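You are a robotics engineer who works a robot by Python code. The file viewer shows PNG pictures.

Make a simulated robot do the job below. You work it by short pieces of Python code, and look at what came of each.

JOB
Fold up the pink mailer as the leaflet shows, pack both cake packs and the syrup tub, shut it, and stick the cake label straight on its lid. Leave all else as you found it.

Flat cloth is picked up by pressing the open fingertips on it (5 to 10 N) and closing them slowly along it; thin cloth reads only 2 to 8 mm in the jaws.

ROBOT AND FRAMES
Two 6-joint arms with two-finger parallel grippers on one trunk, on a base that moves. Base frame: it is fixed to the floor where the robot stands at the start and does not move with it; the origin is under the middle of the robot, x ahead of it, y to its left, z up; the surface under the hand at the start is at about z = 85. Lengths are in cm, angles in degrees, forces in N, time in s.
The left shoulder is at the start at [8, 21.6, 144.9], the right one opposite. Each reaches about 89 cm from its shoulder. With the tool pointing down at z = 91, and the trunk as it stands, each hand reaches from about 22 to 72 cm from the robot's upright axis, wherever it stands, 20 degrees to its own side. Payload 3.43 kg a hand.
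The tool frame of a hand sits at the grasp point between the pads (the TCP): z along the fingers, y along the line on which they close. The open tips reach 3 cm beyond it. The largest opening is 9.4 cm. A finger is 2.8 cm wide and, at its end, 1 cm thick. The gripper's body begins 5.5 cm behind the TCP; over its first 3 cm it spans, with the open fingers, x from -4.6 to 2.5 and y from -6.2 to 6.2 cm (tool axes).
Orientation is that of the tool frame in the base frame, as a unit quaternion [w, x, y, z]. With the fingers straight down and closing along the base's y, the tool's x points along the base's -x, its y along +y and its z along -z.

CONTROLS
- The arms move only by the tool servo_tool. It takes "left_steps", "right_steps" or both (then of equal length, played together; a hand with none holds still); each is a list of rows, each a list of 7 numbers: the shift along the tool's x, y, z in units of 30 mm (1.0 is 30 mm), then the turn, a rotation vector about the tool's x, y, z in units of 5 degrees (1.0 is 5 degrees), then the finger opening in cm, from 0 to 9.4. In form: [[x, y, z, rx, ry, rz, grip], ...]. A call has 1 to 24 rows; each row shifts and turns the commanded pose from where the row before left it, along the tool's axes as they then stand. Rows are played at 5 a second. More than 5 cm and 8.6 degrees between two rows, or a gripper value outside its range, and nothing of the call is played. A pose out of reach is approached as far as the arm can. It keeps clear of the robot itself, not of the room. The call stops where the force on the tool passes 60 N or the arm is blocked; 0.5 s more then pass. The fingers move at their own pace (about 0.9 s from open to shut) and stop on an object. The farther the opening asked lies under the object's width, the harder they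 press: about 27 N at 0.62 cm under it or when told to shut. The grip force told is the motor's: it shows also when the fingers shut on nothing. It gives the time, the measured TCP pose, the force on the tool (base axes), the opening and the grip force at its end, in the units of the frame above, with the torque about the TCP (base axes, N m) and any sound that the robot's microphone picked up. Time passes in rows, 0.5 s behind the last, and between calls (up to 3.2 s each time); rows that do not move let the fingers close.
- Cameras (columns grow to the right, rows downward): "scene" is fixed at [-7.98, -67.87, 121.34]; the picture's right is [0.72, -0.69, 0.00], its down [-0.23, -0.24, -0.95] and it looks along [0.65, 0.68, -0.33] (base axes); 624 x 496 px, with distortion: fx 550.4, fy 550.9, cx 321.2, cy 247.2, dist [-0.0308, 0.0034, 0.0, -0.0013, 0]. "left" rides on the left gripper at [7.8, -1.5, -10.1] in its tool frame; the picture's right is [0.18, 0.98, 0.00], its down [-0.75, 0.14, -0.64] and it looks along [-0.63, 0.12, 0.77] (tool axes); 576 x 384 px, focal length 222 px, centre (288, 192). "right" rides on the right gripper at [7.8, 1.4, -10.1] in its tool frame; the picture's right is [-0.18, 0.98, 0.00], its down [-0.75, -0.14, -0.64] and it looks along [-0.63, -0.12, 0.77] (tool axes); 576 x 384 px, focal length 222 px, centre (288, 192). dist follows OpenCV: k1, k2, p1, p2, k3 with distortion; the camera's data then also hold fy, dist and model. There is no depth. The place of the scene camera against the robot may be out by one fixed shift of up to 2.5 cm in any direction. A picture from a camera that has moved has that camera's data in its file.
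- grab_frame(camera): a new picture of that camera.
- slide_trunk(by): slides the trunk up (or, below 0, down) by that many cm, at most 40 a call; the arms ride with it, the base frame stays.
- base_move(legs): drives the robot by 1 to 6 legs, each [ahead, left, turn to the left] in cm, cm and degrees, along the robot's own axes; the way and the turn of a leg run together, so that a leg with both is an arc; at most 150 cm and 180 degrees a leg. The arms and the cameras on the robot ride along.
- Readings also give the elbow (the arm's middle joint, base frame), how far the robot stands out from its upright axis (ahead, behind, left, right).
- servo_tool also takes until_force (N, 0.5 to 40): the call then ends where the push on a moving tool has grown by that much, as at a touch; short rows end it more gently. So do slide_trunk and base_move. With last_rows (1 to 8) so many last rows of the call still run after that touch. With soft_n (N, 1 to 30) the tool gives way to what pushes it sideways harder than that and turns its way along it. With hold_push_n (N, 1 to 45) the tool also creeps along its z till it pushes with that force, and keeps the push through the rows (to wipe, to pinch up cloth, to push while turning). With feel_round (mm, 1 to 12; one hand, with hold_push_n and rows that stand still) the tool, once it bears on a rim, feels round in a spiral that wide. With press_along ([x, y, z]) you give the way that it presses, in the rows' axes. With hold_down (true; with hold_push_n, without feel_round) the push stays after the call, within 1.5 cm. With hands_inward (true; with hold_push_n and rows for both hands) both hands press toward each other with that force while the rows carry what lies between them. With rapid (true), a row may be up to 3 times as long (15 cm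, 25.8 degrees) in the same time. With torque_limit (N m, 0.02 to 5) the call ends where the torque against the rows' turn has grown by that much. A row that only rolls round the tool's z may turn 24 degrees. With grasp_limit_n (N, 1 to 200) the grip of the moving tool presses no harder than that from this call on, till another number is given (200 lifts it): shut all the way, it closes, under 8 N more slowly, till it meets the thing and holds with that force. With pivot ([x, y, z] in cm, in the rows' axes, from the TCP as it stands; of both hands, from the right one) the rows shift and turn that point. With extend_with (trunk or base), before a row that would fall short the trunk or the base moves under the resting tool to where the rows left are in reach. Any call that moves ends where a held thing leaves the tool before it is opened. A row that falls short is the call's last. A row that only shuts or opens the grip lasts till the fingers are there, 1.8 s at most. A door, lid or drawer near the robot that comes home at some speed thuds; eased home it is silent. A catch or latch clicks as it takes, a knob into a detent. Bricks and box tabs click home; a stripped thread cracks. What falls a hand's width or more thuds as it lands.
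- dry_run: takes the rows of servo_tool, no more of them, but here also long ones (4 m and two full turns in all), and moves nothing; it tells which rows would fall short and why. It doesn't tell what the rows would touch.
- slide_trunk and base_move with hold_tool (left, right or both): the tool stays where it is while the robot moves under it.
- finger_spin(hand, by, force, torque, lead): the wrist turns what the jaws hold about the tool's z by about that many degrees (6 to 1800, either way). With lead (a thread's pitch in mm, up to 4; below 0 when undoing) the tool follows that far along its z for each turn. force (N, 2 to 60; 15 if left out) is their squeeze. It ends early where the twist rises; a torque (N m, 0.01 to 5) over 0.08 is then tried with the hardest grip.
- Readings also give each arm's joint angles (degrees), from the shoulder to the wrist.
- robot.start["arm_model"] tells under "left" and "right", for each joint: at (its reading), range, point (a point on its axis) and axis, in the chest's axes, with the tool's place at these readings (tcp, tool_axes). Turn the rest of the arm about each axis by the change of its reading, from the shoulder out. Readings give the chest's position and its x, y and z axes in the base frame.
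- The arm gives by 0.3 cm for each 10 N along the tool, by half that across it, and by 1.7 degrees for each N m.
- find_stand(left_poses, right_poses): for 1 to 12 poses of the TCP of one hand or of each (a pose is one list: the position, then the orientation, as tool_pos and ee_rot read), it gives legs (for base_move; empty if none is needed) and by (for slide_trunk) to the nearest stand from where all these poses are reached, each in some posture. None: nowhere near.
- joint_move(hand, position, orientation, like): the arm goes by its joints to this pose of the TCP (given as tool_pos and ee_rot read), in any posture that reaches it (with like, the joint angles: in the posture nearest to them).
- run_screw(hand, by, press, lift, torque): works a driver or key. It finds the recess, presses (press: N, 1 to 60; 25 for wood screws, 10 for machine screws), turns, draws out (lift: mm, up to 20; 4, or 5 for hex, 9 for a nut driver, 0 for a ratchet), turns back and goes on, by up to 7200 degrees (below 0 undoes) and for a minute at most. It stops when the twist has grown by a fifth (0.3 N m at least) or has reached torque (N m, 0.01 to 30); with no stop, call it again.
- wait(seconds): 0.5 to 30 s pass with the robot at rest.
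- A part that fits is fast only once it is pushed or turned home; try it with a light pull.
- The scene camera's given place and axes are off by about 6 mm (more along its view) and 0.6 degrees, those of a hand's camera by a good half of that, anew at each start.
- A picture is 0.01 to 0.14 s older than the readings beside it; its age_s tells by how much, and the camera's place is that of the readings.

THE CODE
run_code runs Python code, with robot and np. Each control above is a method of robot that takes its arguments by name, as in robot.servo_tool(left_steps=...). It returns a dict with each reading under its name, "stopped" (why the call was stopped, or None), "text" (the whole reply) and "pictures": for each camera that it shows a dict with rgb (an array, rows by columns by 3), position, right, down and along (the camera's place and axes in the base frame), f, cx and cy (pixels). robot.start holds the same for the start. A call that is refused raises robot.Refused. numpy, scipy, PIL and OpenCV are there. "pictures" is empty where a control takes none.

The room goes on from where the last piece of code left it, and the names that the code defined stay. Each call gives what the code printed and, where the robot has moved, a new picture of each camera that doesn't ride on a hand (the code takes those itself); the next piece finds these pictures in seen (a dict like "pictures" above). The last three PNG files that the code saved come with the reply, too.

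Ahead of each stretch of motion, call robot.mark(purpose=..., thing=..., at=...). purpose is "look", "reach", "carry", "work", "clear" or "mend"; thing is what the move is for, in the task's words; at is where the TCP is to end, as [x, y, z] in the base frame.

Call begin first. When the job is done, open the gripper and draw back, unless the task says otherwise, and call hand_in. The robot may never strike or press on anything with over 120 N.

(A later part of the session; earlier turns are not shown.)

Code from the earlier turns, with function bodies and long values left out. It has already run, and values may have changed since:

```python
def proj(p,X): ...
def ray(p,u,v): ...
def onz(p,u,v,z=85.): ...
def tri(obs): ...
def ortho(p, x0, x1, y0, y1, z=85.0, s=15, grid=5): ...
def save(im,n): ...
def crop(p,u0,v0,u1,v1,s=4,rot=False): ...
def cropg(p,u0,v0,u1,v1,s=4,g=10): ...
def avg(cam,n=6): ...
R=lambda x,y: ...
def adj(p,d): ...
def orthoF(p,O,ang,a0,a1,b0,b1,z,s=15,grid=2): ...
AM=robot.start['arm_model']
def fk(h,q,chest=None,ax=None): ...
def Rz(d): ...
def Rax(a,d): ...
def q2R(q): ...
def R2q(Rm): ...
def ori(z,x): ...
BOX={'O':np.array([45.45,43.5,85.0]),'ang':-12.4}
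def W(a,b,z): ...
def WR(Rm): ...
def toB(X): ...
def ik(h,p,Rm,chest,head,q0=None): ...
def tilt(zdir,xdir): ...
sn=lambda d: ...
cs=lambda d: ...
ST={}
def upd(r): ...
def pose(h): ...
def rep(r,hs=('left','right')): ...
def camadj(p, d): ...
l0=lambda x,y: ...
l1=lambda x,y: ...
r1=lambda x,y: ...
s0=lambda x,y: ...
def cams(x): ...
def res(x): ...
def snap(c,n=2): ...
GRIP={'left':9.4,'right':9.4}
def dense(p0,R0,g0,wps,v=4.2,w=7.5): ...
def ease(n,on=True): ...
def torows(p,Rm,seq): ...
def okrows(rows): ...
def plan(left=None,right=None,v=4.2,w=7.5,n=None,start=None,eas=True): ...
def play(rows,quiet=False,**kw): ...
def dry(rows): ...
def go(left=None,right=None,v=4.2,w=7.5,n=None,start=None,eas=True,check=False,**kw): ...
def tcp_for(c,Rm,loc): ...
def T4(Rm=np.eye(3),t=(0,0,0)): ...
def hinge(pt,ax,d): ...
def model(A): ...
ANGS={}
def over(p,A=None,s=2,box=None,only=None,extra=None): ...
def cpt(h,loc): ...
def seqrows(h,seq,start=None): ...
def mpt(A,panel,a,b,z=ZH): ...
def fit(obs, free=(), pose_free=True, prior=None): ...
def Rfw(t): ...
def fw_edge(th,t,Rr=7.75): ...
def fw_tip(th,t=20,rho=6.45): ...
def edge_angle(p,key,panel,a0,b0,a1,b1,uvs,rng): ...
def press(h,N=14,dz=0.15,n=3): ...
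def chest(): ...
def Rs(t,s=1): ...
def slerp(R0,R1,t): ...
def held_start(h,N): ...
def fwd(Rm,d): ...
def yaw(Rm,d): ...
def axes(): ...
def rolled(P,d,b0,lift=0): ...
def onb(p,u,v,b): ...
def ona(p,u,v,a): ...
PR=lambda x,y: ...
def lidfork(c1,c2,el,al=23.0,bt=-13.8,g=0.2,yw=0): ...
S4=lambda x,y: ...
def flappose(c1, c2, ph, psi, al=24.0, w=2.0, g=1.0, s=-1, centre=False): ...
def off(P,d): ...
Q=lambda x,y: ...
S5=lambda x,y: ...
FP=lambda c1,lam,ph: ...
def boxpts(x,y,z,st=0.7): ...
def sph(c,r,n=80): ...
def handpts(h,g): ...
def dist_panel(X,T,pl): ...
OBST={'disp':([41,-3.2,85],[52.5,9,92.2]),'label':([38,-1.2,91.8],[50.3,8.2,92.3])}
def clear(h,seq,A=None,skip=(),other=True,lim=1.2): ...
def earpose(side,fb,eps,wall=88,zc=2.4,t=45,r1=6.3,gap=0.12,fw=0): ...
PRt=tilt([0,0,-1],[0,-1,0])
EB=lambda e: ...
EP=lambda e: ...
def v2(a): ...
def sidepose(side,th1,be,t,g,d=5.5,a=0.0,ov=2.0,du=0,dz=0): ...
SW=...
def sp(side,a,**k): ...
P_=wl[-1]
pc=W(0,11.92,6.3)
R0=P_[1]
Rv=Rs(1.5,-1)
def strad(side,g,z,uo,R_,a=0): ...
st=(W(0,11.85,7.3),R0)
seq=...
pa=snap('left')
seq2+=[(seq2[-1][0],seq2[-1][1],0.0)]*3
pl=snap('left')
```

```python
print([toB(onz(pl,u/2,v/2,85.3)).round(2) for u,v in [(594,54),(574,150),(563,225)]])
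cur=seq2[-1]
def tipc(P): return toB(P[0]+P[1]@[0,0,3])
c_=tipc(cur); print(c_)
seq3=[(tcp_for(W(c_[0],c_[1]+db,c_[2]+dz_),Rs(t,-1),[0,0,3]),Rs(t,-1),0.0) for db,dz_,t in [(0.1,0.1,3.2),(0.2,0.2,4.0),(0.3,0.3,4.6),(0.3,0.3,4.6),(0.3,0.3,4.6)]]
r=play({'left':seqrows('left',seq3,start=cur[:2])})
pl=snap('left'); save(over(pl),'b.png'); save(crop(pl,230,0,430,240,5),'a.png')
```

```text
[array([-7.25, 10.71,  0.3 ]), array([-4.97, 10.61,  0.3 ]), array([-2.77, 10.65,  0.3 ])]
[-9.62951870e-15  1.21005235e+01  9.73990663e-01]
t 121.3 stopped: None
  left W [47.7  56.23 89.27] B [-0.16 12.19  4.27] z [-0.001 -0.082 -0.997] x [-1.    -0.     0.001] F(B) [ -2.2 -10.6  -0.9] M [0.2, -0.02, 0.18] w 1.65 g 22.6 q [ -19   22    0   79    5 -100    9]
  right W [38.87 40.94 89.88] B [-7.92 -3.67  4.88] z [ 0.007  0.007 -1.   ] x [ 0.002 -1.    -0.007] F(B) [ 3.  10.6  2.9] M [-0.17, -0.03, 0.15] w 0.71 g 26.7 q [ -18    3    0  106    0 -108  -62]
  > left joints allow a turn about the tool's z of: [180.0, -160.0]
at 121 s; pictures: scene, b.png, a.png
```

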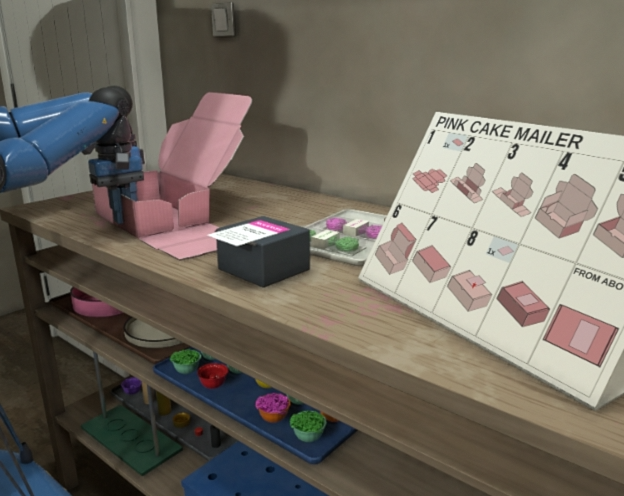

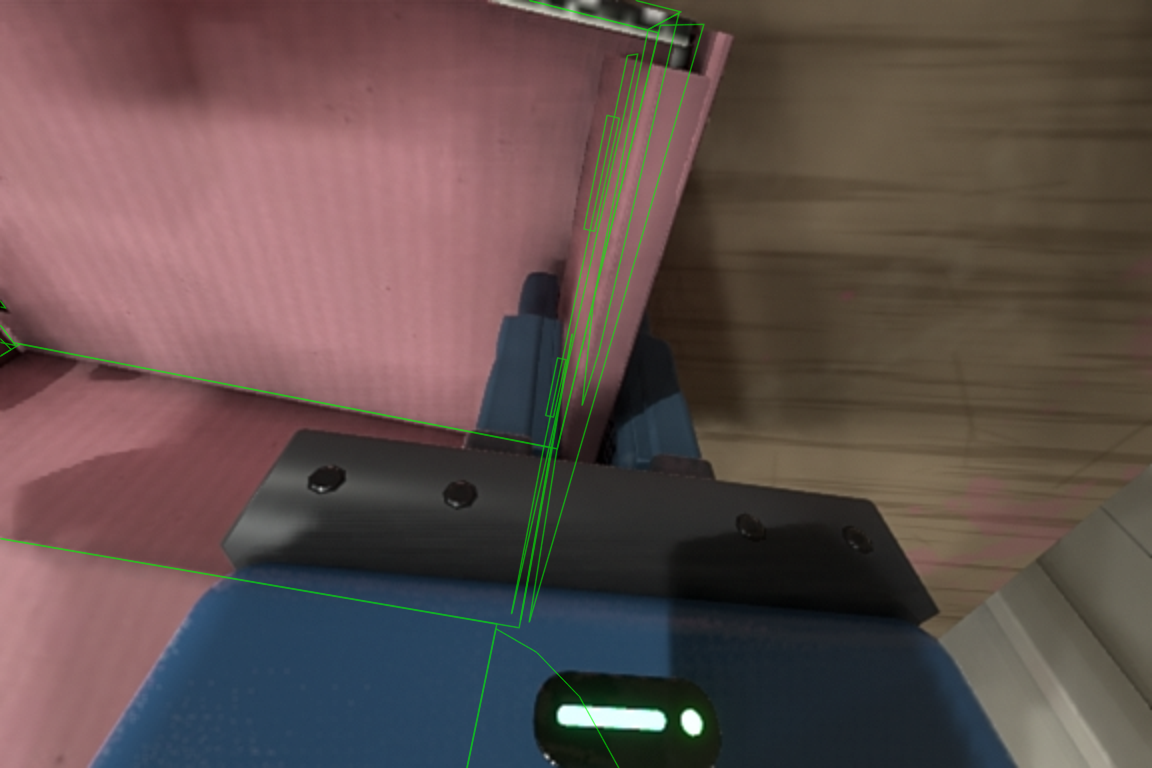

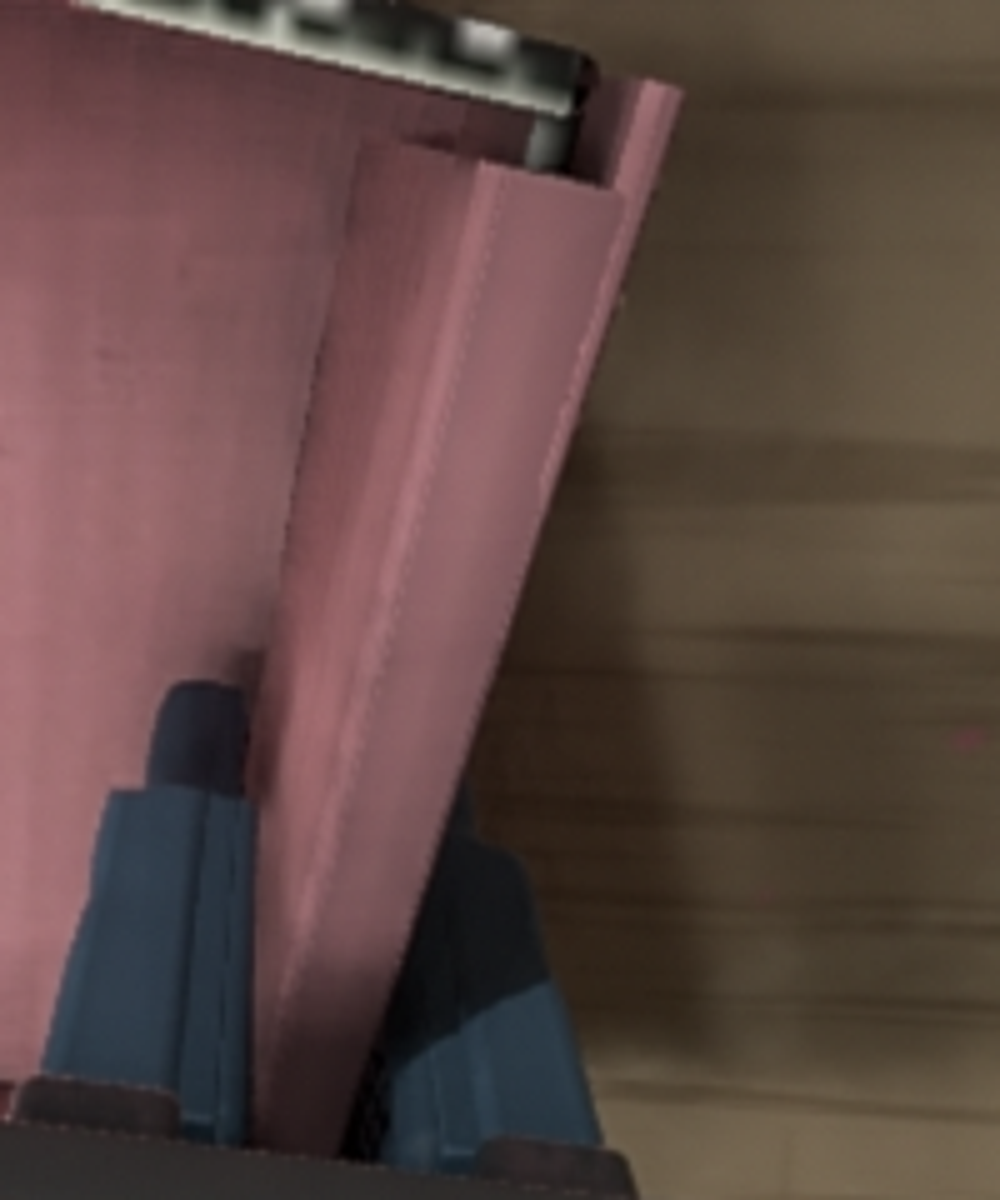

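```python
cur=seq3[-1]; R1=Rs(0.3,-1)
def tp(b,z,R_,g,a=0): return (tcp_for(W(a,b,z),R_,[0,0,3]),R_,g)
seq4=[(cur[0],cur[1],2.5),tp(11.95,1.0,Rs(2.5,-1),2.5),tp(11.85,0.6,R1,2.5),tp(12.05,0.6,R1,1.7),tp(12.3,0.62,R1,0.0),tp(12.45,0.65,R1,0.0),tp(12.45,0.65,R1,0.0),tp(12.45,0.65,R1,0.0)]
r=play({'left':seqrows('left',seq4,start=cur[:2])})
pl=snap('left'); save(over(pl),'b.png'); save(crop(pl,230,0,430,240,5),'a.png')
print([toB(onz(pl,u/2,v/2,85.3)).round(2) for u,v in [(594,54),(574,150),(563,225)]])
```

```text
t 124.8 stopped: None
  left W [47.68 56.17 88.65] B [-0.17 12.13  3.65] z [ 0.002 -0.002 -1.   ] x [-1.    -0.003 -0.002] F(B) [-1.1 -6.9  1.3] M [0.27, 0.11, 0.11] w 1.26 g 27.1 q [ -21   22    0   78    0 -100   10]
  right W [38.76 40.69 89.91] B [-8.01 -3.93  4.91] z [ 0.007  0.007 -1.   ] x [-0.001 -1.    -0.007] F(B) [0.5 4.  4.4] M [-0.15, -0.11, 0.12] w 0.71 g 26.9 q [ -17    2    0  106    0 -108  -62]
  > left joints allow a turn about the tool's z of: [180.0, -160.0]
[array([-7.18, 11.13,  0.3 ]), array([-4.97, 11.04,  0.3 ]), array([-2.85, 11.09,  0.3 ])]
at 125 s; pictures: scene, b.png, a.png
```

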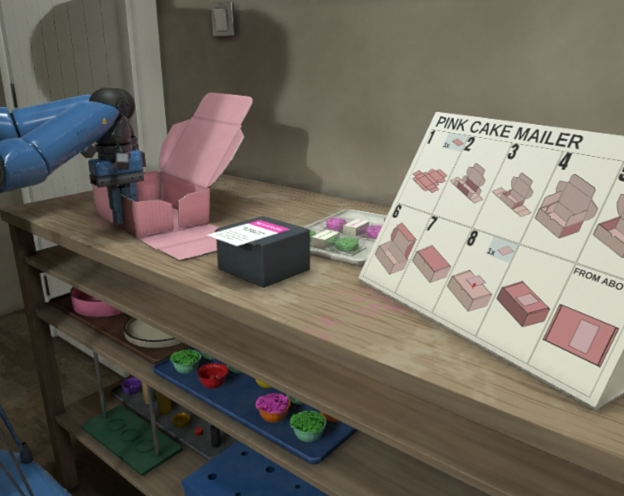

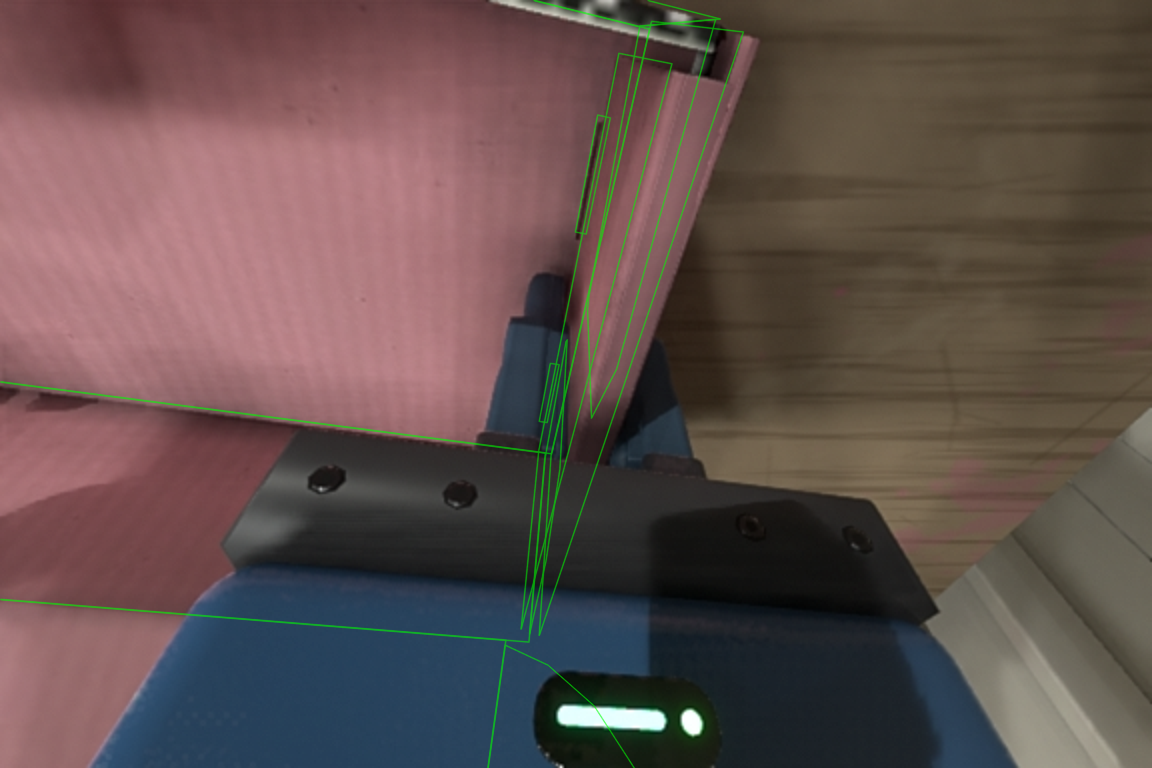

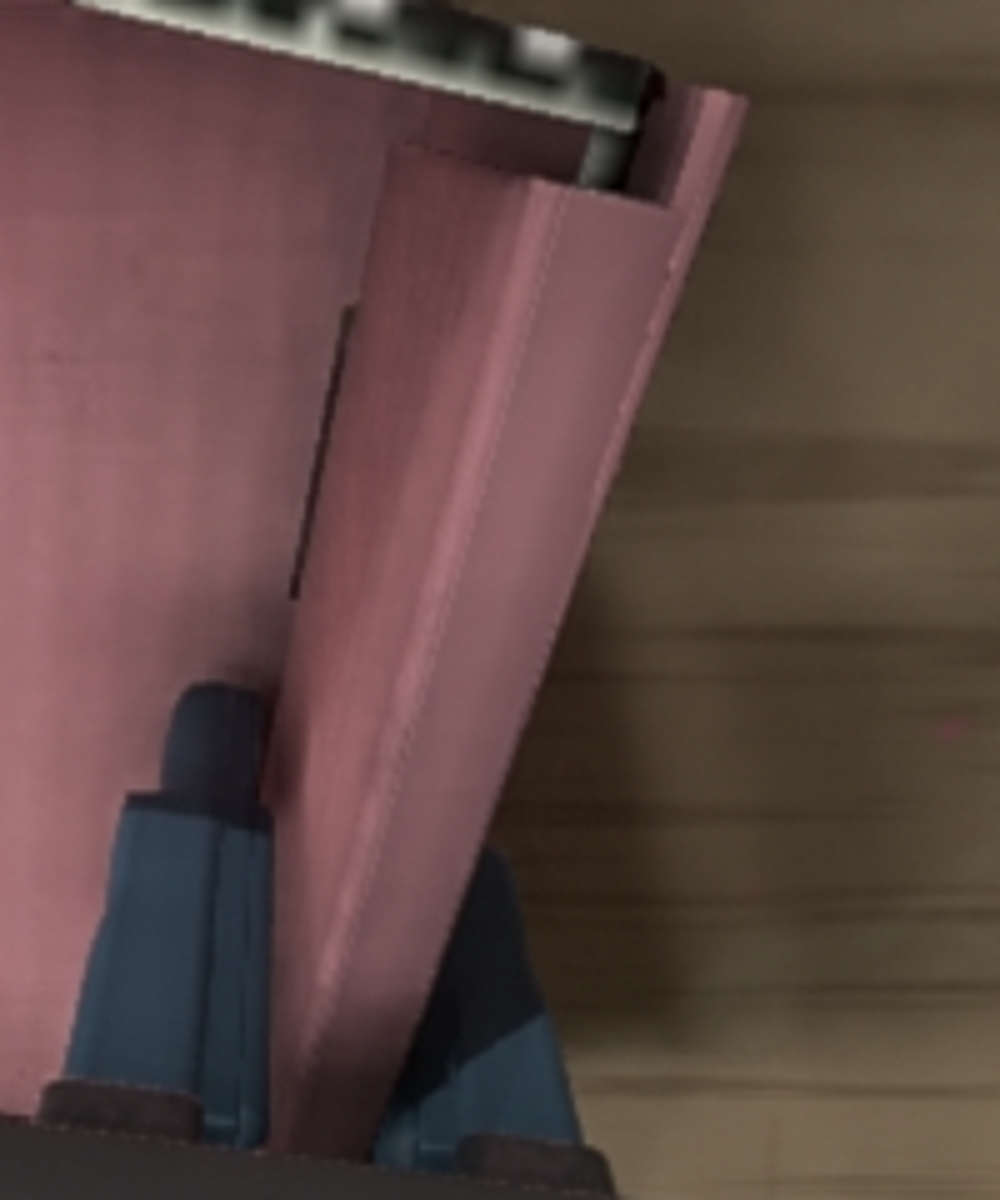

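```python
print(r['text'])
cur=seq4[-1]
r=play({'left':seqrows('left',[tp(12.2,0.62,R1,1.0),tp(12.05,0.62,R1,3.2),tp(12.05,0.62,R1,3.2)],start=cur[:2])})
print(r['text'][-400:])
pl=snap('left'); save(over(pl),'b.png'); save(crop(pl,230,0,430,240,5),'a.png')
```

```text
time: 124.8
left_tool_pos: [47.68, 56.17, 88.65]
left_ee_rot: [0.001, 0.033, 0.999, -0.001]
left_ft_force: [-1.6, -6.8, 1.3]
left_mean force: [-1.14, -5.65, 0.61]
left_moment: [0.27, 0.11, 0.11]
left_width: 1.26
left_gripper_force: 27.1
left_joint angles: [-21.3, 22.3, 0.0, 77.6, 0.1, -99.7, 10.4]
left_elbow: [16.81, 64.07, 107.34]
right_tool_pos: [38.76, 40.69, 89.91]
right_ee_rot: [0.005, -0.682, 0.731, 0.0]
right_ft_force: [0.8, 4.0, 4.4]
right_mean force: [1.12, 4.38, 4.6]
right_moment: [-0.15, -0.11, 0.12]
right_width: 0.71
right_gripper_force: 26.9
right_joint angles: [-17.3, 2.5, 0.0, 106.5, 0.1, -108.5, -61.6]
right_elbow: [10.35, 27.85, 103.56]
left joints allow a turn about the tool's z of: [180.0, -160.0]
trunk travel left (down, up): [-72.7, 11.3]
robot x, y, heading: [-5.07, 46.26, 6.9]
stands out: [58.7, 34.9, 35.2, 33.7]
chest position: [-5.26, 45.96, 139.6]
chest axes: [[0.9926, 0.1218, 0.0003], [-0.1218, 0.9926, 0.0001], [-0.0003, -0.0002, 1.0]]
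t 125.6 stopped: None
  left W [47.71 56.01 88.73] B [-0.13 11.97  3.73] z [-0.002 -0.008 -1.   ] x [-1.     0.001  0.002] F(B) [ 0.  -0.2  0. ] M [0.0, -0.02, 0.01] w 3.16 g 0.2 q [ -21   22    0   77    0 -100   10]
  right W [38.76 40.7  89.91] B [-8.01 -3.92  4.91] z [ 0.008  0.006 -1.   ] x [-0.004 -1.    -0.006] F(B) [0.1 2.2 4.6] M [-0.1, -0.05, 0.1] w 0.71 g 27.3 q [ -17    2    0  107    0 -109  -62]
  > left joints allow a turn about the tool's z of: [180.0, -160.0]
int angles: [-17.2, 2.5, 0.0, 106.6, 0.2, -108.6, -61.7]
right_elbow: [10.35, 27.85, 103.56]
left joints allow a turn about the tool's z of: [180.0, -160.0]
trunk travel left (down, up): [-72.7, 11.3]
robot x, y, heading: [-5.06, 46.28, 6.9]
stands out: [58.8, 34.9, 35.2, 33.7]
chest position: [-5.22, 46.03, 139.6]
chest axes: [[0.9925, 0.1222, 0.0], [-0.1222, 0.9925, -0.0003], [0.0, 0.0003, 1.0]]
at 126 s; pictures: scene, b.png, a.png
```

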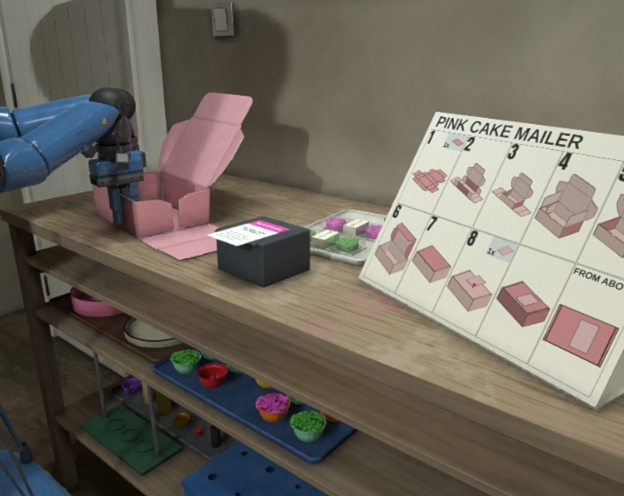

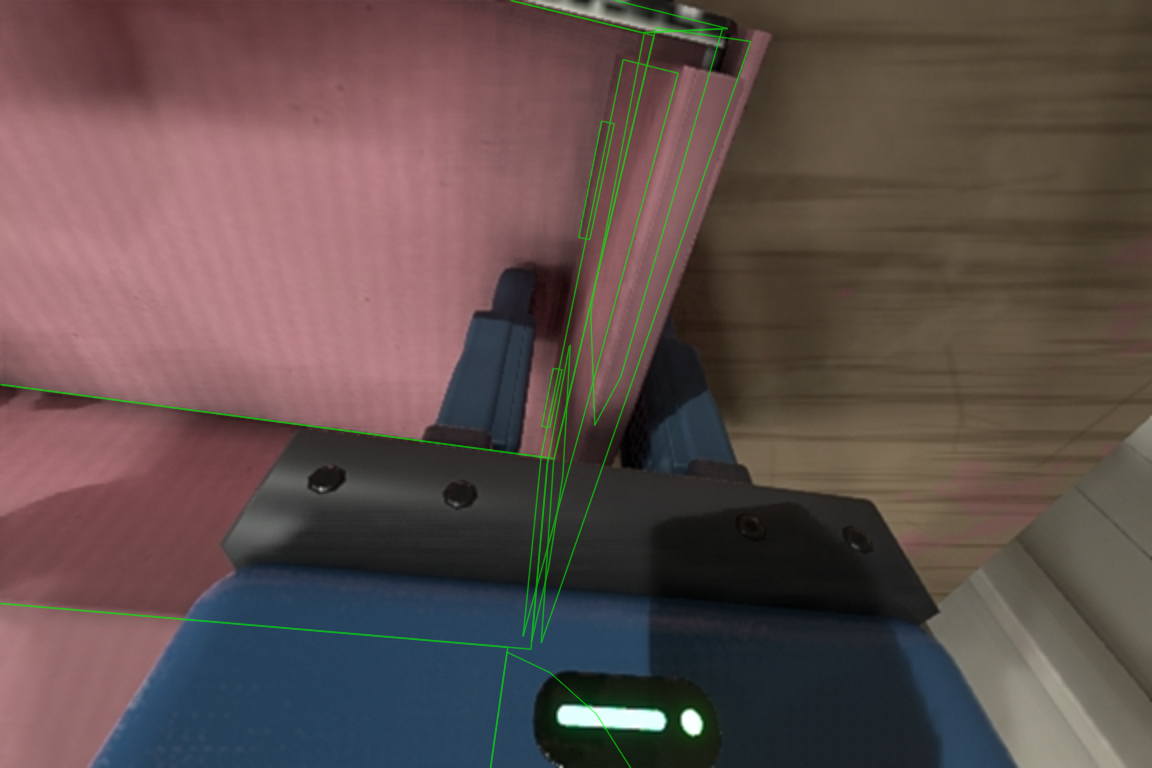

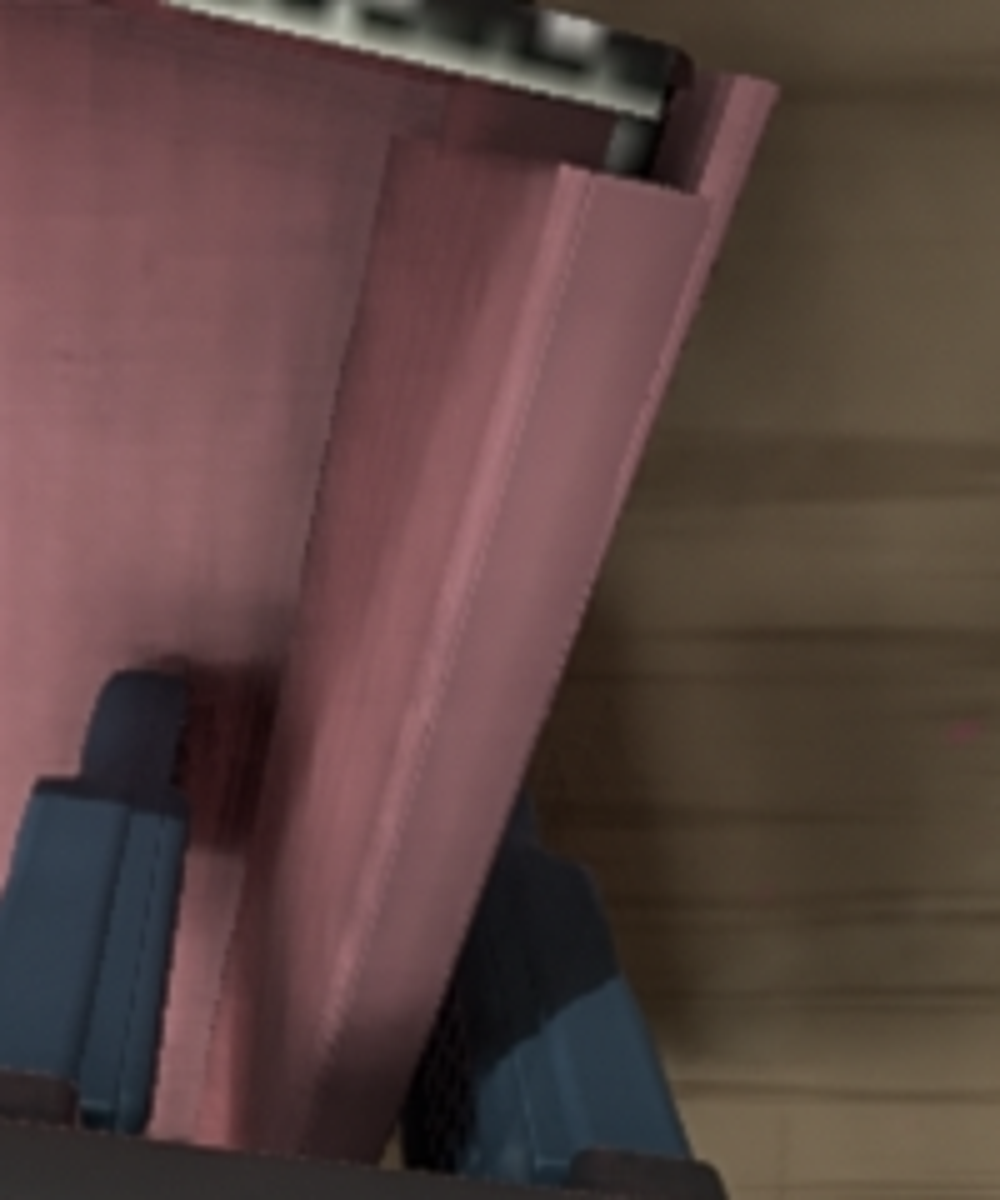

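```python
R0=Rs(0,-1)
robot.mark(purpose='work',thing='press the left side wall tabs home',at=list(W(0,11.8,11.1)))
r=go(left=[tp(12.05,5,R0,3.2),tp(12.0,9.0,R0,3.0),tp(11.8,9.3,R0,0.0),tp(11.75,8.9,R0,0.0)],v=3,quiet=True)
pa=snap('left')
r=go(left=[tp(11.75,7.6,R0,0.0)],n=8,eas=False,until_force=4); print(cpt('left',[0,0,3]))
r=upd(robot.servo_tool(left_steps=[[0,0,0,0,0,0,0]]*8,hold_push_n=25)); rep(r); print(cpt('left',[0,0,3]))
pl=snap('left'); save(np.hstack([crop(pa,180,0,380,240,4),crop(pl,180,0,380,240,4)]),'a.png')
```

```text
t 128.8 stopped: stopped in row 6 (left hand): the force on the tool changed by as much as was asked; the commanded pose now lies on the row's line, as far along as the tool got
  left W [47.74 55.67 96.42] B [-0.08 11.63 11.42] z [ 0.002  0.    -1.   ] x [-1.    -0.003 -0.002] F(B) [-0.1  0.5  0.6] M [0.02, 0.01, 0.01] w 0.01 g 21.5 q [ -22   25    0   88    0 -112   11]
  right W [38.75 40.68 89.91] B [-8.02 -3.94  4.91] z [ 0.005  0.006 -1.   ] x [-0.001 -1.    -0.006] F(B) [1.1 1.1 0.9] M [-0.1, -0.07, 0.11] w 0.71 g 27.4 q [ -17    2    0  107    0 -109  -62]
  > left joints allow a turn about the tool's z of: [180.0, -160.0]
  > stopped in row 6 (left hand): the force on the tool changed by as much as was asked; the commanded pose now lies on the row's line, as far along as the tool got
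[-0.07461455 11.63254815  8.42000601]
t 130.6 stopped: None
  left W [47.75 55.54 96.21] B [-0.06 11.5  11.21] z [ 0.002  0.002 -1.   ] x [-1.    -0.001 -0.002] F(B) [ 0.  -0.5 24.3] M [0.05, 0.27, 0.07] w 0.01 g 21.5 q [ -22   25    0   87    0 -112   11]
  right W [38.65 40.59 89.84] B [-8.12 -4.03  4.84] z [ 0.011  0.006 -1.   ] x [-0.002 -1.    -0.006] F(B) [ 2.   2.6 -0.9] M [-0.23, -0.13, 0.02] w 0.71 g 27.3 q [ -17    2    0  106    0 -108  -62]
  > left joints allow a turn about the tool's z of: [180.0, -160.0]
[-0.05593903 11.50953163  8.21001201]
at 131 s; pictures: scene, a.png
```

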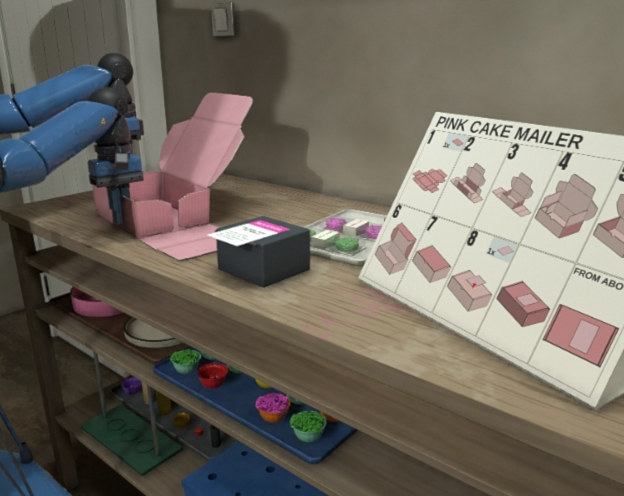

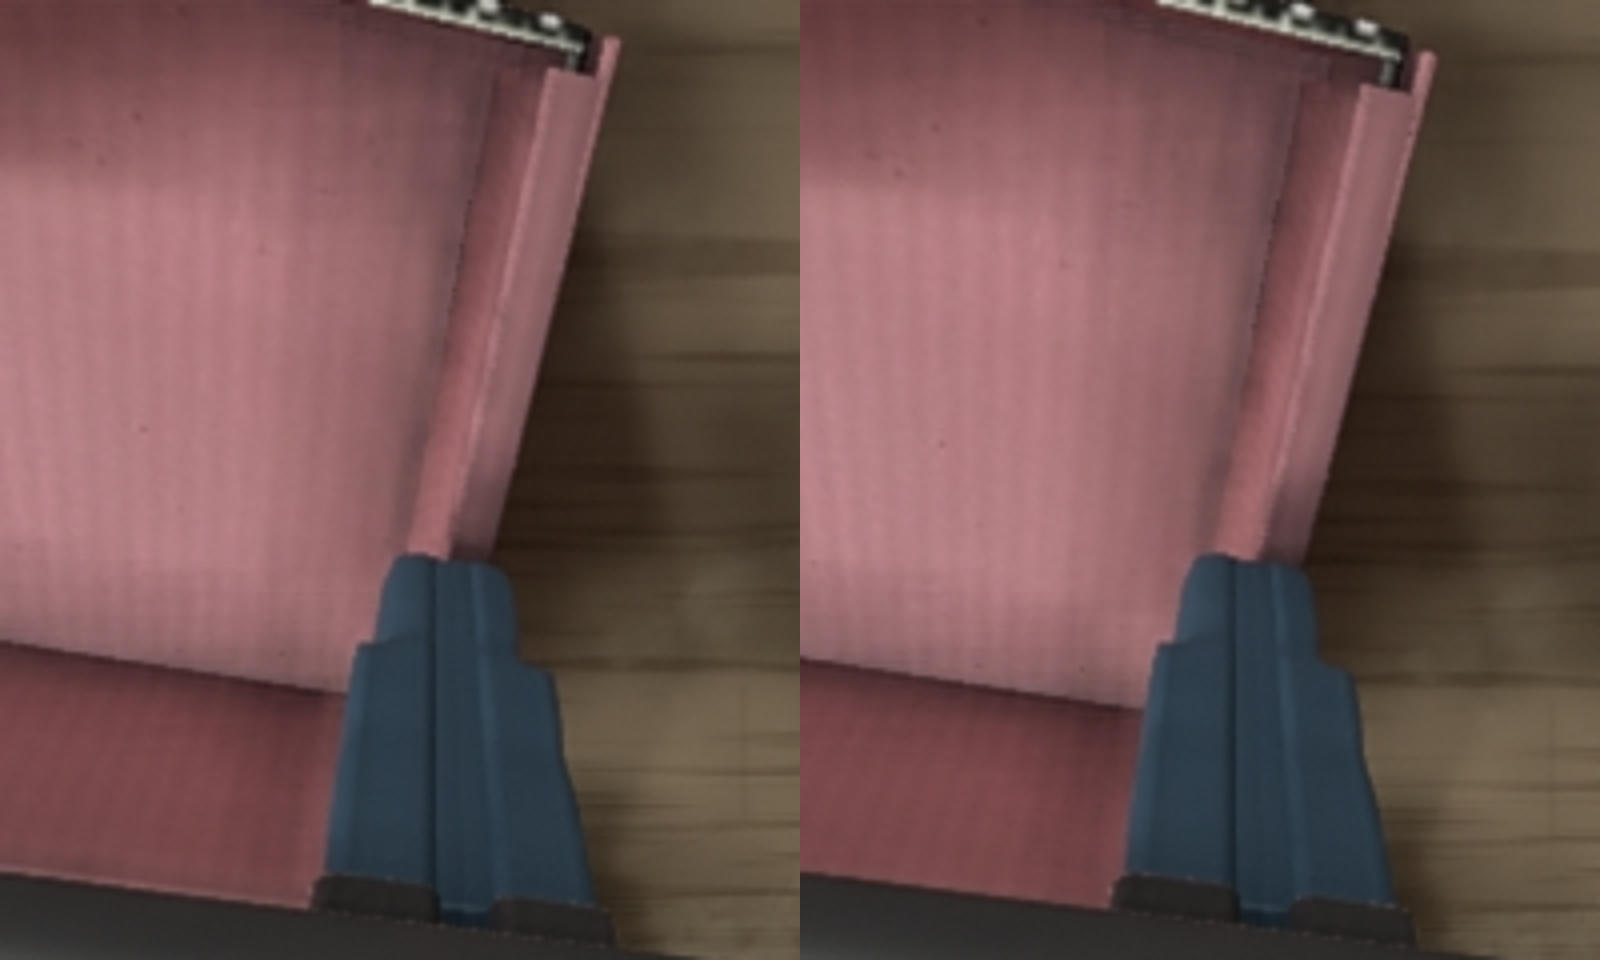

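```python
ANGS.update(iL=180,oL=89.5,b=86,l=-32,lfR=20)
PL=tilt([0,0,-1],[0,1,0]); p,Rm=pose('left'); p2,R2=pose('right')
Rr_=Rs(38,1); BKr=[0,1.0,3.0]
Lw=[(W(-0.3,11.5,12.6),fwd(Rm,2),0.5),(W(-4,10,12.6),fwd(slerp(Rm,PL,.5),5),3),(W(-8.0,5.5,12.3),fwd(PL,6),3.8),(W(-8.05,5,9),fwd(PL,3),3.8),(W(-8.0,5,4.9),PL,3.8)]
Rw=[(p2+[0,0,3.5],fwd(R2,3),3.8),(W(-8,-5,12.4),fwd(R2,7),3.8),(W(-5,-17,13.5),fwd(slerp(R2,Rr_,.45),7),1.5),(W(-1.5,-27,12),fwd(slerp(R2,Rr_,.85),5),0),(tcp_for(W(0,-29.5,7.0),fwd(Rr_,4),BKr),fwd(Rr_,4),0)]
st=held_start('left',25)
GRIP['right']=3.0
rows,seq=plan(Lw,Rw,start=st); clear('left',seq['left'],other=seq['right']); clear('right',seq['right'],other=seq['left']); r=dry(rows); GRIP['right']=0
```

```text
CLEAR left {}
CLEAR right {}
DRY 16 right hand would fall short: row 2, 3, 4, 5, 6, 7, 8, 9, 10, 11, 13 (row 2: joint 5 at its end (1 is at the shoulder); short by 0.7 cm and 0.0 degrees; the last pose is in reach with the trunk moved by 5.0 cm; with extend_with the robot looks for a place from which the rows are in reach)
at 131 s; pictures: scene
```

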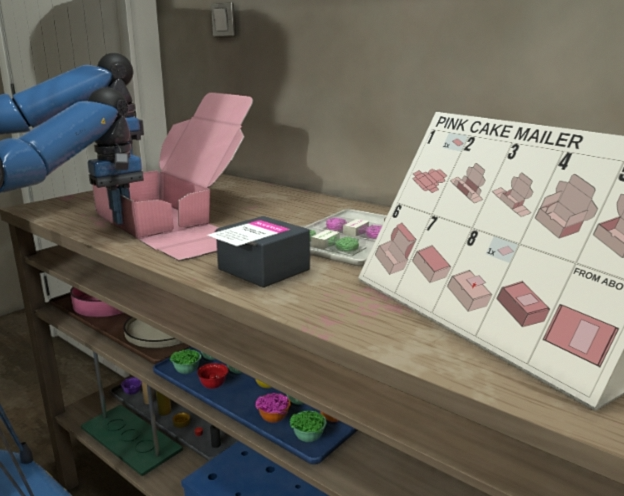

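```python
print(SW); print(ANGS); print(BOX); print(GRIP)
ps=snap('scene'); pl=snap('left'); pr=snap('right')
save(ps['rgb'],'s.png') if False else None
from PIL import Image
Image.fromarray(ps['rgb']).resize((1248,992),Image.LANCZOS).save('s.png')
Image.fromarray(pl['rgb']).resize((1152,768),Image.LANCZOS).save('l.png')
Image.fromarray(pr['rgb']).resize((1152,768),Image.LANCZOS).save('r.png')
```

```text
[(17, 12, 40, 0), (25, 24, 40, 0), (36, 27, 38, 0), (48, 29, 36, 1), (62, 31, 33, 3), (76, 33, 29, 5), (89, 37, 26, 6.6), (90, 55, 23, 6.8), (90, 73, 21, 6.8), (90, 92, 19, 6.6), (90, 110, 15, 5.8), (90, 128, 10, 4.8), (90, 145, 5, 3.7), (90, 160, 2, 2.6), (90, 172, 0, 1.7)]
{'f': np.float64(88.53035408149704), 'lfR': 20, 'b': 86, 'l': -32, 't': -1, 'beR': np.float64(85.85055810658704), 'feR': 88, 'beL': np.float64(91.75376927579475), 'feL': 88, 'oL': 89.5, 'iL': 180}
{'O': array([47.02349118, 44.05947342, 85.        ]), 'ang': np.float64(-3.928419087187988)}
{'left': 0.0, 'right': 0}
at 131 s; pictures: s.png, l.png, r.png
```

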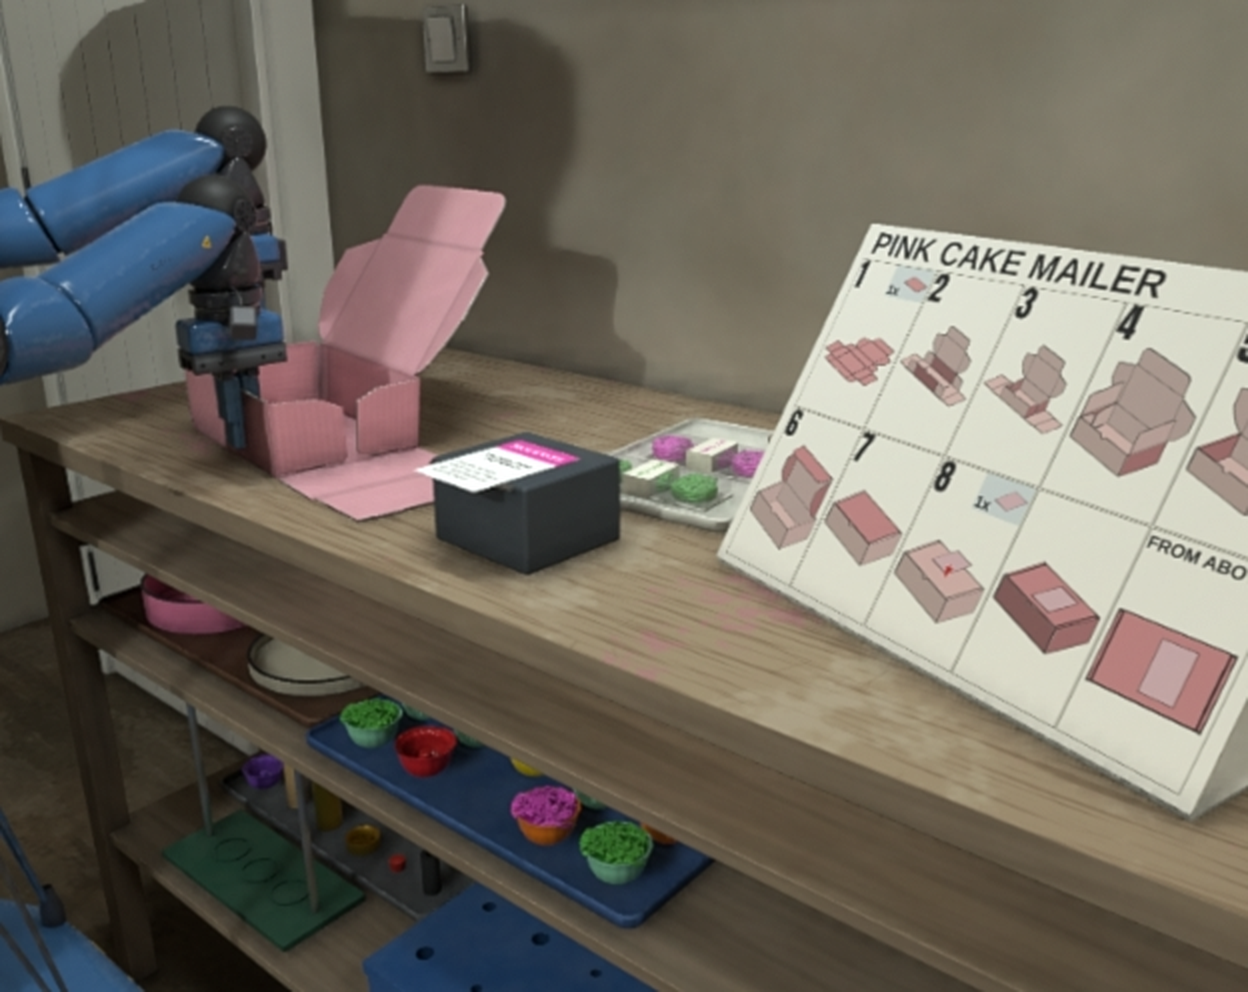

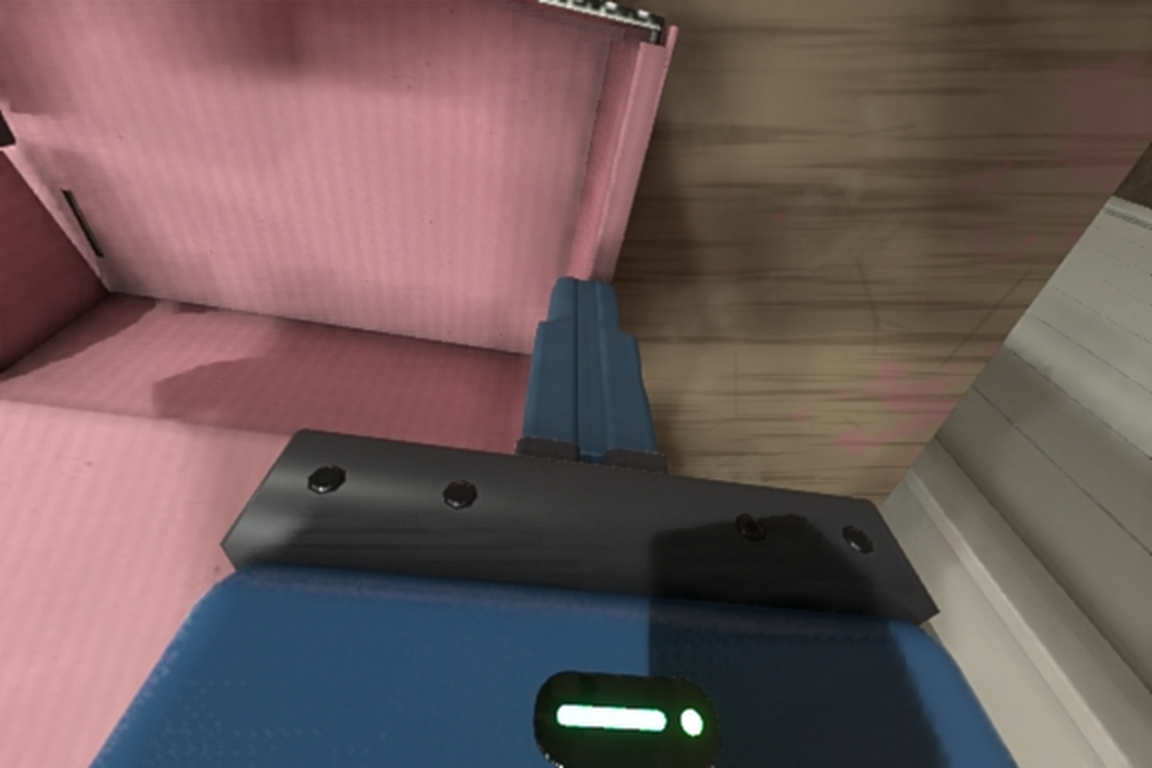

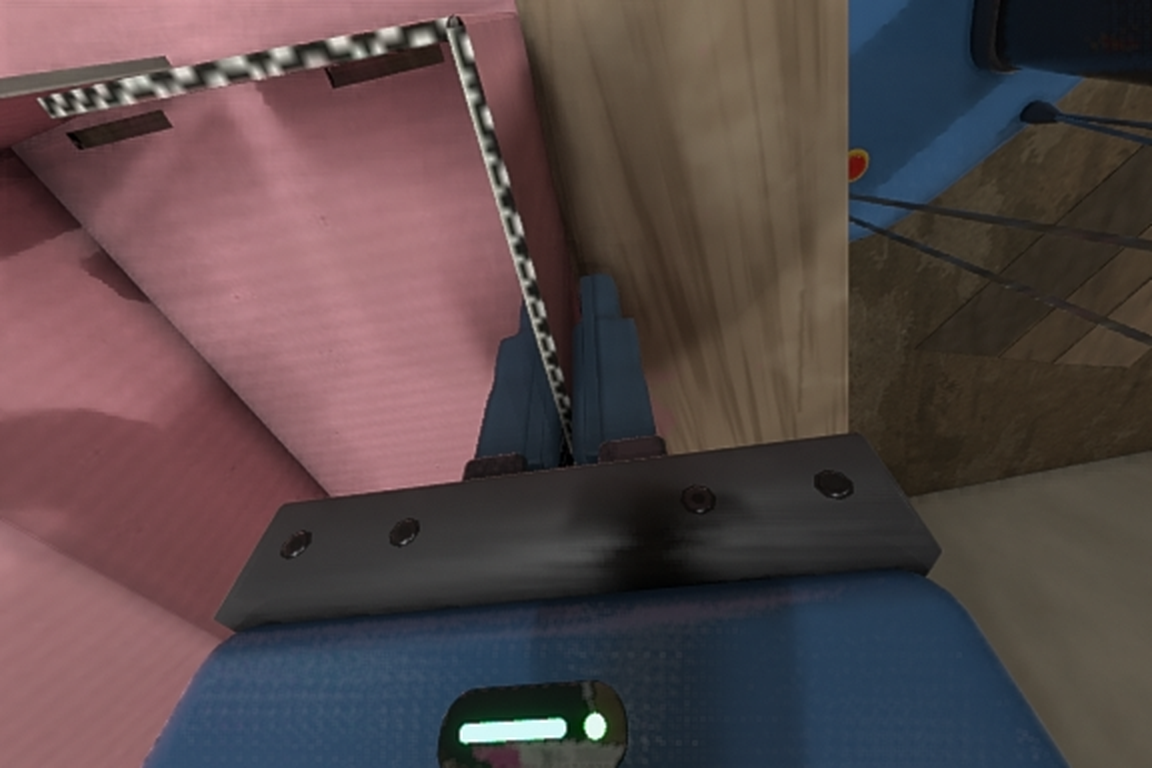

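```python
c,hd=chest(); print(c,hd)
PL=tilt([0,0,-1],[0,1,0]); BKr=[0,1,3]
print([ (toB(w[0]).round(1),w[2]) for w in Lw]); print([ (toB(w[0]).round(1),(Rz(-BOX['ang'])@w[1][:,2]).round(2),w[2]) for w in Rw])
print(AM['right']['range'])
Pl=(W(-7.95,5,4.9),PL)
Rwait=fwd(Rs(38,1),4)
poses={'wait':(tcp_for(W(0,-29.5,7.0),Rwait,BKr),Rwait),'under':(tcp_for(W(0,-26.1,7.5),Rwait,BKr),Rwait),'up':(W(-7,-8,13),PRt)}
for a in SW: poses[str(a)]=sp(-1,a)[:2]
for dz in (5,8):
    print('dz',dz)
    q0=np.array(ST['right_joint angles'],float)
    for n,(p,Rm) in poses.items():
        q,e,_=ik('right',p,Rm,c+[0,0,dz],hd,q0); print(' ',n,toB(p).round(1),q.round().astype(int),round(e,2))
    q0=np.array(ST['left_joint angles'],float)
    for n,(p,Rm) in {'pin':Pl,'rol':rolled(Pl,-13,12.46,0.1),'ab':(W(-8,5,12.5),PL)}.items():
        q,e,_=ik('left',p,Rm,c+[0,0,dz],hd,q0); print('  L',n,toB(p).round(1),q.round().astype(int),round(e,2))
print(OBST)
```

```text
[ -5.31  46.01 139.54] 7.002065746177211
[(array([-0.3, 11.5, 12.6]), 0.5), (array([-4. , 10. , 12.6]), 3), (array([-8. ,  5.5, 12.3]), 3.8), (array([-8.,  5.,  9.]), 3.8), (array([-8. ,  5. ,  4.9]), 3.8)]
[(array([-8.1, -4. ,  8.3]), array([ 0.06,  0.01, -1.  ]), 3.8), (array([-8. , -5. , 12.4]), array([ 0.13,  0.01, -0.99]), 3.8), (array([ -5. , -17. ,  13.5]), array([-0.01,  0.29, -0.96]), 1.5), (array([ -1.5, -27. ,  12. ]), array([ 0.01,  0.54, -0.84]), 0), (array([ -0.1, -32.1,   8.7]), array([ 0.05,  0.62, -0.79]), 0)]
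[[-107.0, 107.0], [-66.0, 124.0], [0.0, 0.0], [2.0, 147.0], [-164.0, 164.0], [-115.0, 115.0], [-172.0, 172.0]]
dz 5
  wait [ -0.1 -32.1   8.7] [  42   16    0   79   36 -110  -24] 0.0
  under [ -0.1 -28.7   9.2] [  38   13    0   83   37 -109  -20] 0.0
  up [-7. -8. 13.] [ -11    3    0  112    0 -115  -68] 0.0
  (17, 12, 40, 0) [  0.  -28.5   6.3] [  38   16    0   74   37 -107  -21] 0.0
  (25, 24, 40, 0) [ -0.  -26.4   9.5] [  35   14    0   83   39 -110  -15] 0.0
  (36, 27, 38, 0) [ -0.1 -24.2  11.6] [  32   11    0   91   39 -110  -12] 0.0
  (48, 29, 36, 1) [ -0.2 -22.1  13.2] [  29    9    0   97   38 -110   -8] 0.0
  (62, 31, 33, 3) [ -0.1 -19.6  14.2] [  25    8    0  101   35 -110   -3] 0.0
  (76, 33, 29, 5) [ -0.1 -16.9  14.5] [  19    7    0  104   31 -108    1] 0.0
  (89, 37, 26, 6.6) [ -0.1 -14.1  14. ] [  14    7    0  105   27 -106    5] 0.0
  (90, 55, 23, 6.8) [ -0.1 -12.5  13. ] [  10    6    0  104   24 -104    7] 0.0
  (90, 73, 21, 6.8) [ -0.1 -11.8  11.6] [   8    7    0  101   21 -104    9] 0.0
  (90, 92, 19, 6.6) [ -0.  -11.3  10.1] [   6    9    0   98   20 -104   10] 0.0
  (90, 110, 15, 5.8) [  0.  -10.9   9. ] [   4    9    0   96   15 -102   11] 0.0
  (90, 128, 10, 4.8) [  0.  -10.9   8. ] [   1    9    0   95   10 -102   12] 0.0
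  (90, 145, 5, 3.7) [ -0.  -11.    7.2] [  -1    9    0   93    5 -101   13] 0.0
  (90, 160, 2, 2.6) [  0.  -11.4   6.7] [  -2    9    0   92    2 -101   13] 0.0
  (90, 172, 0, 1.7) [ -0.  -11.8   6.4] [  -2   10    0   91    0 -101   13] 0.0
  L pin [-7.9  5.   4.9] [-32  13   0  84   0 -97 -68] 0.0
  L rol [-7.9  6.3  6.6] [-25  10   0  90  13 -97 -74] 0.0
  L ab [-8.   5.  12.5] [ -32   14    0   96    0 -110  -68] 0.0
dz 8
  wait [ -0.1 -32.1   8.7] [  42   17    0   73   35 -105  -28] 0.0
  under [ -0.1 -28.7   9.2] [  38   14    0   78   36 -105  -23] 0.0
  up [-7. -8. 13.] [ -11    2    0  108    0 -109  -68] 0.0
  (17, 12, 40, 0) [  0.  -28.5   6.3] [  38   17    0   67   36 -102  -25] 0.0
  (25, 24, 40, 0) [ -0.  -26.4   9.5] [  35   14    0   77   38 -106  -19] 0.0
  (36, 27, 38, 0) [ -0.1 -24.2  11.6] [  32   11    0   86   38 -106  -15] 0.0
  (48, 29, 36, 1) [ -0.2 -22.1  13.2] [  29    8    0   93   37 -106  -11] 0.0
  (62, 31, 33, 3) [ -0.1 -19.6  14.2] [  25    7    0   97   34 -105   -6] 0.0
  (76, 33, 29, 5) [ -0.1 -16.9  14.5] [  19    6    0  100   30 -104   -1] 0.0
  (89, 37, 26, 6.6) [ -0.1 -14.1  14. ] [  14    6    0  101   27 -101    3] 0.0
  (90, 55, 23, 6.8) [ -0.1 -12.5  13. ] [ 10   5   0 100  23 -99   5] 0.0
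  (90, 73, 21, 6.8) [ -0.1 -11.8  11.6] [  8   6   0  97  21 -99   7] 0.0
  (90, 92, 19, 6.6) [ -0.  -11.3  10.1] [  6   8   0  93  19 -99   8] 0.0
  (90, 110, 15, 5.8) [  0.  -10.9   9. ] [  4   8   0  91  15 -97   9] 0.0
  (90, 128, 10, 4.8) [  0.  -10.9   8. ] [  1   9   0  90  10 -96  11] 0.0
  (90, 145, 5, 3.7) [ -0.  -11.    7.2] [ -1   9   0  88   5 -96  12] 0.0
  (90, 160, 2, 2.6) [  0.  -11.4   6.7] [ -2   9   0  87   2 -96  13] 0.0
  (90, 172, 0, 1.7) [ -0.  -11.8   6.4] [ -2   9   0  86   0 -96  13] 0.0
  L pin [-7.9  5.   4.9] [-32  13   0  79   0 -92 -68] 0.0
  L rol [-7.9  6.3  6.6] [-25  10   0  85  13 -92 -75] 0.0
  L ab [-8.   5.  12.5] [ -32   13    0   92    0 -105  -68] 0.0
{'disp': ([41, -3.2, 85], [52.5, 9, 92.2]), 'label': ([38, -1.2, 91.8], [50.3, 8.2, 92.3])}
at 131 s; pictures: none, as the robot has not moved
```

```python
robot.mark(purpose='clear',thing='pink mailer front wall',at=list((pose('right')[0]+[0,0,7.5]).round(1)))
st=held_start('left',25); pL,RL=pose('left'); pR,RR=pose('right')
r=go(left=[(pL+[0,0,0.5],RL,0)],right=[(pR+[0,0,0.2],RR,3.8)],start=st,n=3)
r=upd(robot.slide_trunk(by=7.5)); rep(r); print(chest())
ps=snap('scene'); pl=snap('left'); pr=snap('right')
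save(over(ps,s=4,box=(70,70,330,290)),'s.png'); save(over(pl),'l.png'); save(over(pr),'r.png')
```

```text
t 131.7 stopped: None
  left W [47.79 55.68 96.39] B [-0.03 11.65 11.39] z [ 0.002  0.002 -1.   ] x [-1.    -0.001 -0.002] F(B) [ 0.4  0.4 -0.1] M [0.01, -0.03, 0.01] w 0.01 g 21.6 q [ -22   25    0   88    0 -112   11]
  right W [38.9  40.68 90.08] B [-7.87 -3.93  5.08] z [ 0.003  0.003 -1.   ] x [-0.004 -1.    -0.003] F(B) [ 0.  -0.3  0.1] M [0.03, 0.0, 0.04] w 3.83 g 0.0 q [ -17    3    0  107    0 -109  -62]
  > left joints allow a turn about the tool's z of: [180.0, -160.0]
  > right joints allow a turn about the tool's z of: [230.0, -110.0]
t 133.1 stopped: None
  left W [ 47.81  55.54 103.88] B [-0.   11.51 18.88] z [ 0.002  0.002 -1.   ] x [-1.    -0.001 -0.002] F(B) [ 0.  -0.3  0.2] M [0.03, 0.01, 0.01] w 0.01 g 21.5 q [ -22   25    0   88    0 -112   11]
  right W [38.75 40.55 97.58] B [-8.01 -4.07 12.58] z [ 0.004  0.004 -1.   ] x [-0.001 -1.    -0.004] F(B) [-0.1 -0.5  0.3] M [0.01, -0.03, 0.0] w 3.83 g 0.1 q [ -17    3    0  107    0 -109  -62]
(array([ -5.04,  45.94, 147.01]), np.float64(7.002065746177211))
at 133 s; pictures: scene, s.png, l.png, r.png
```

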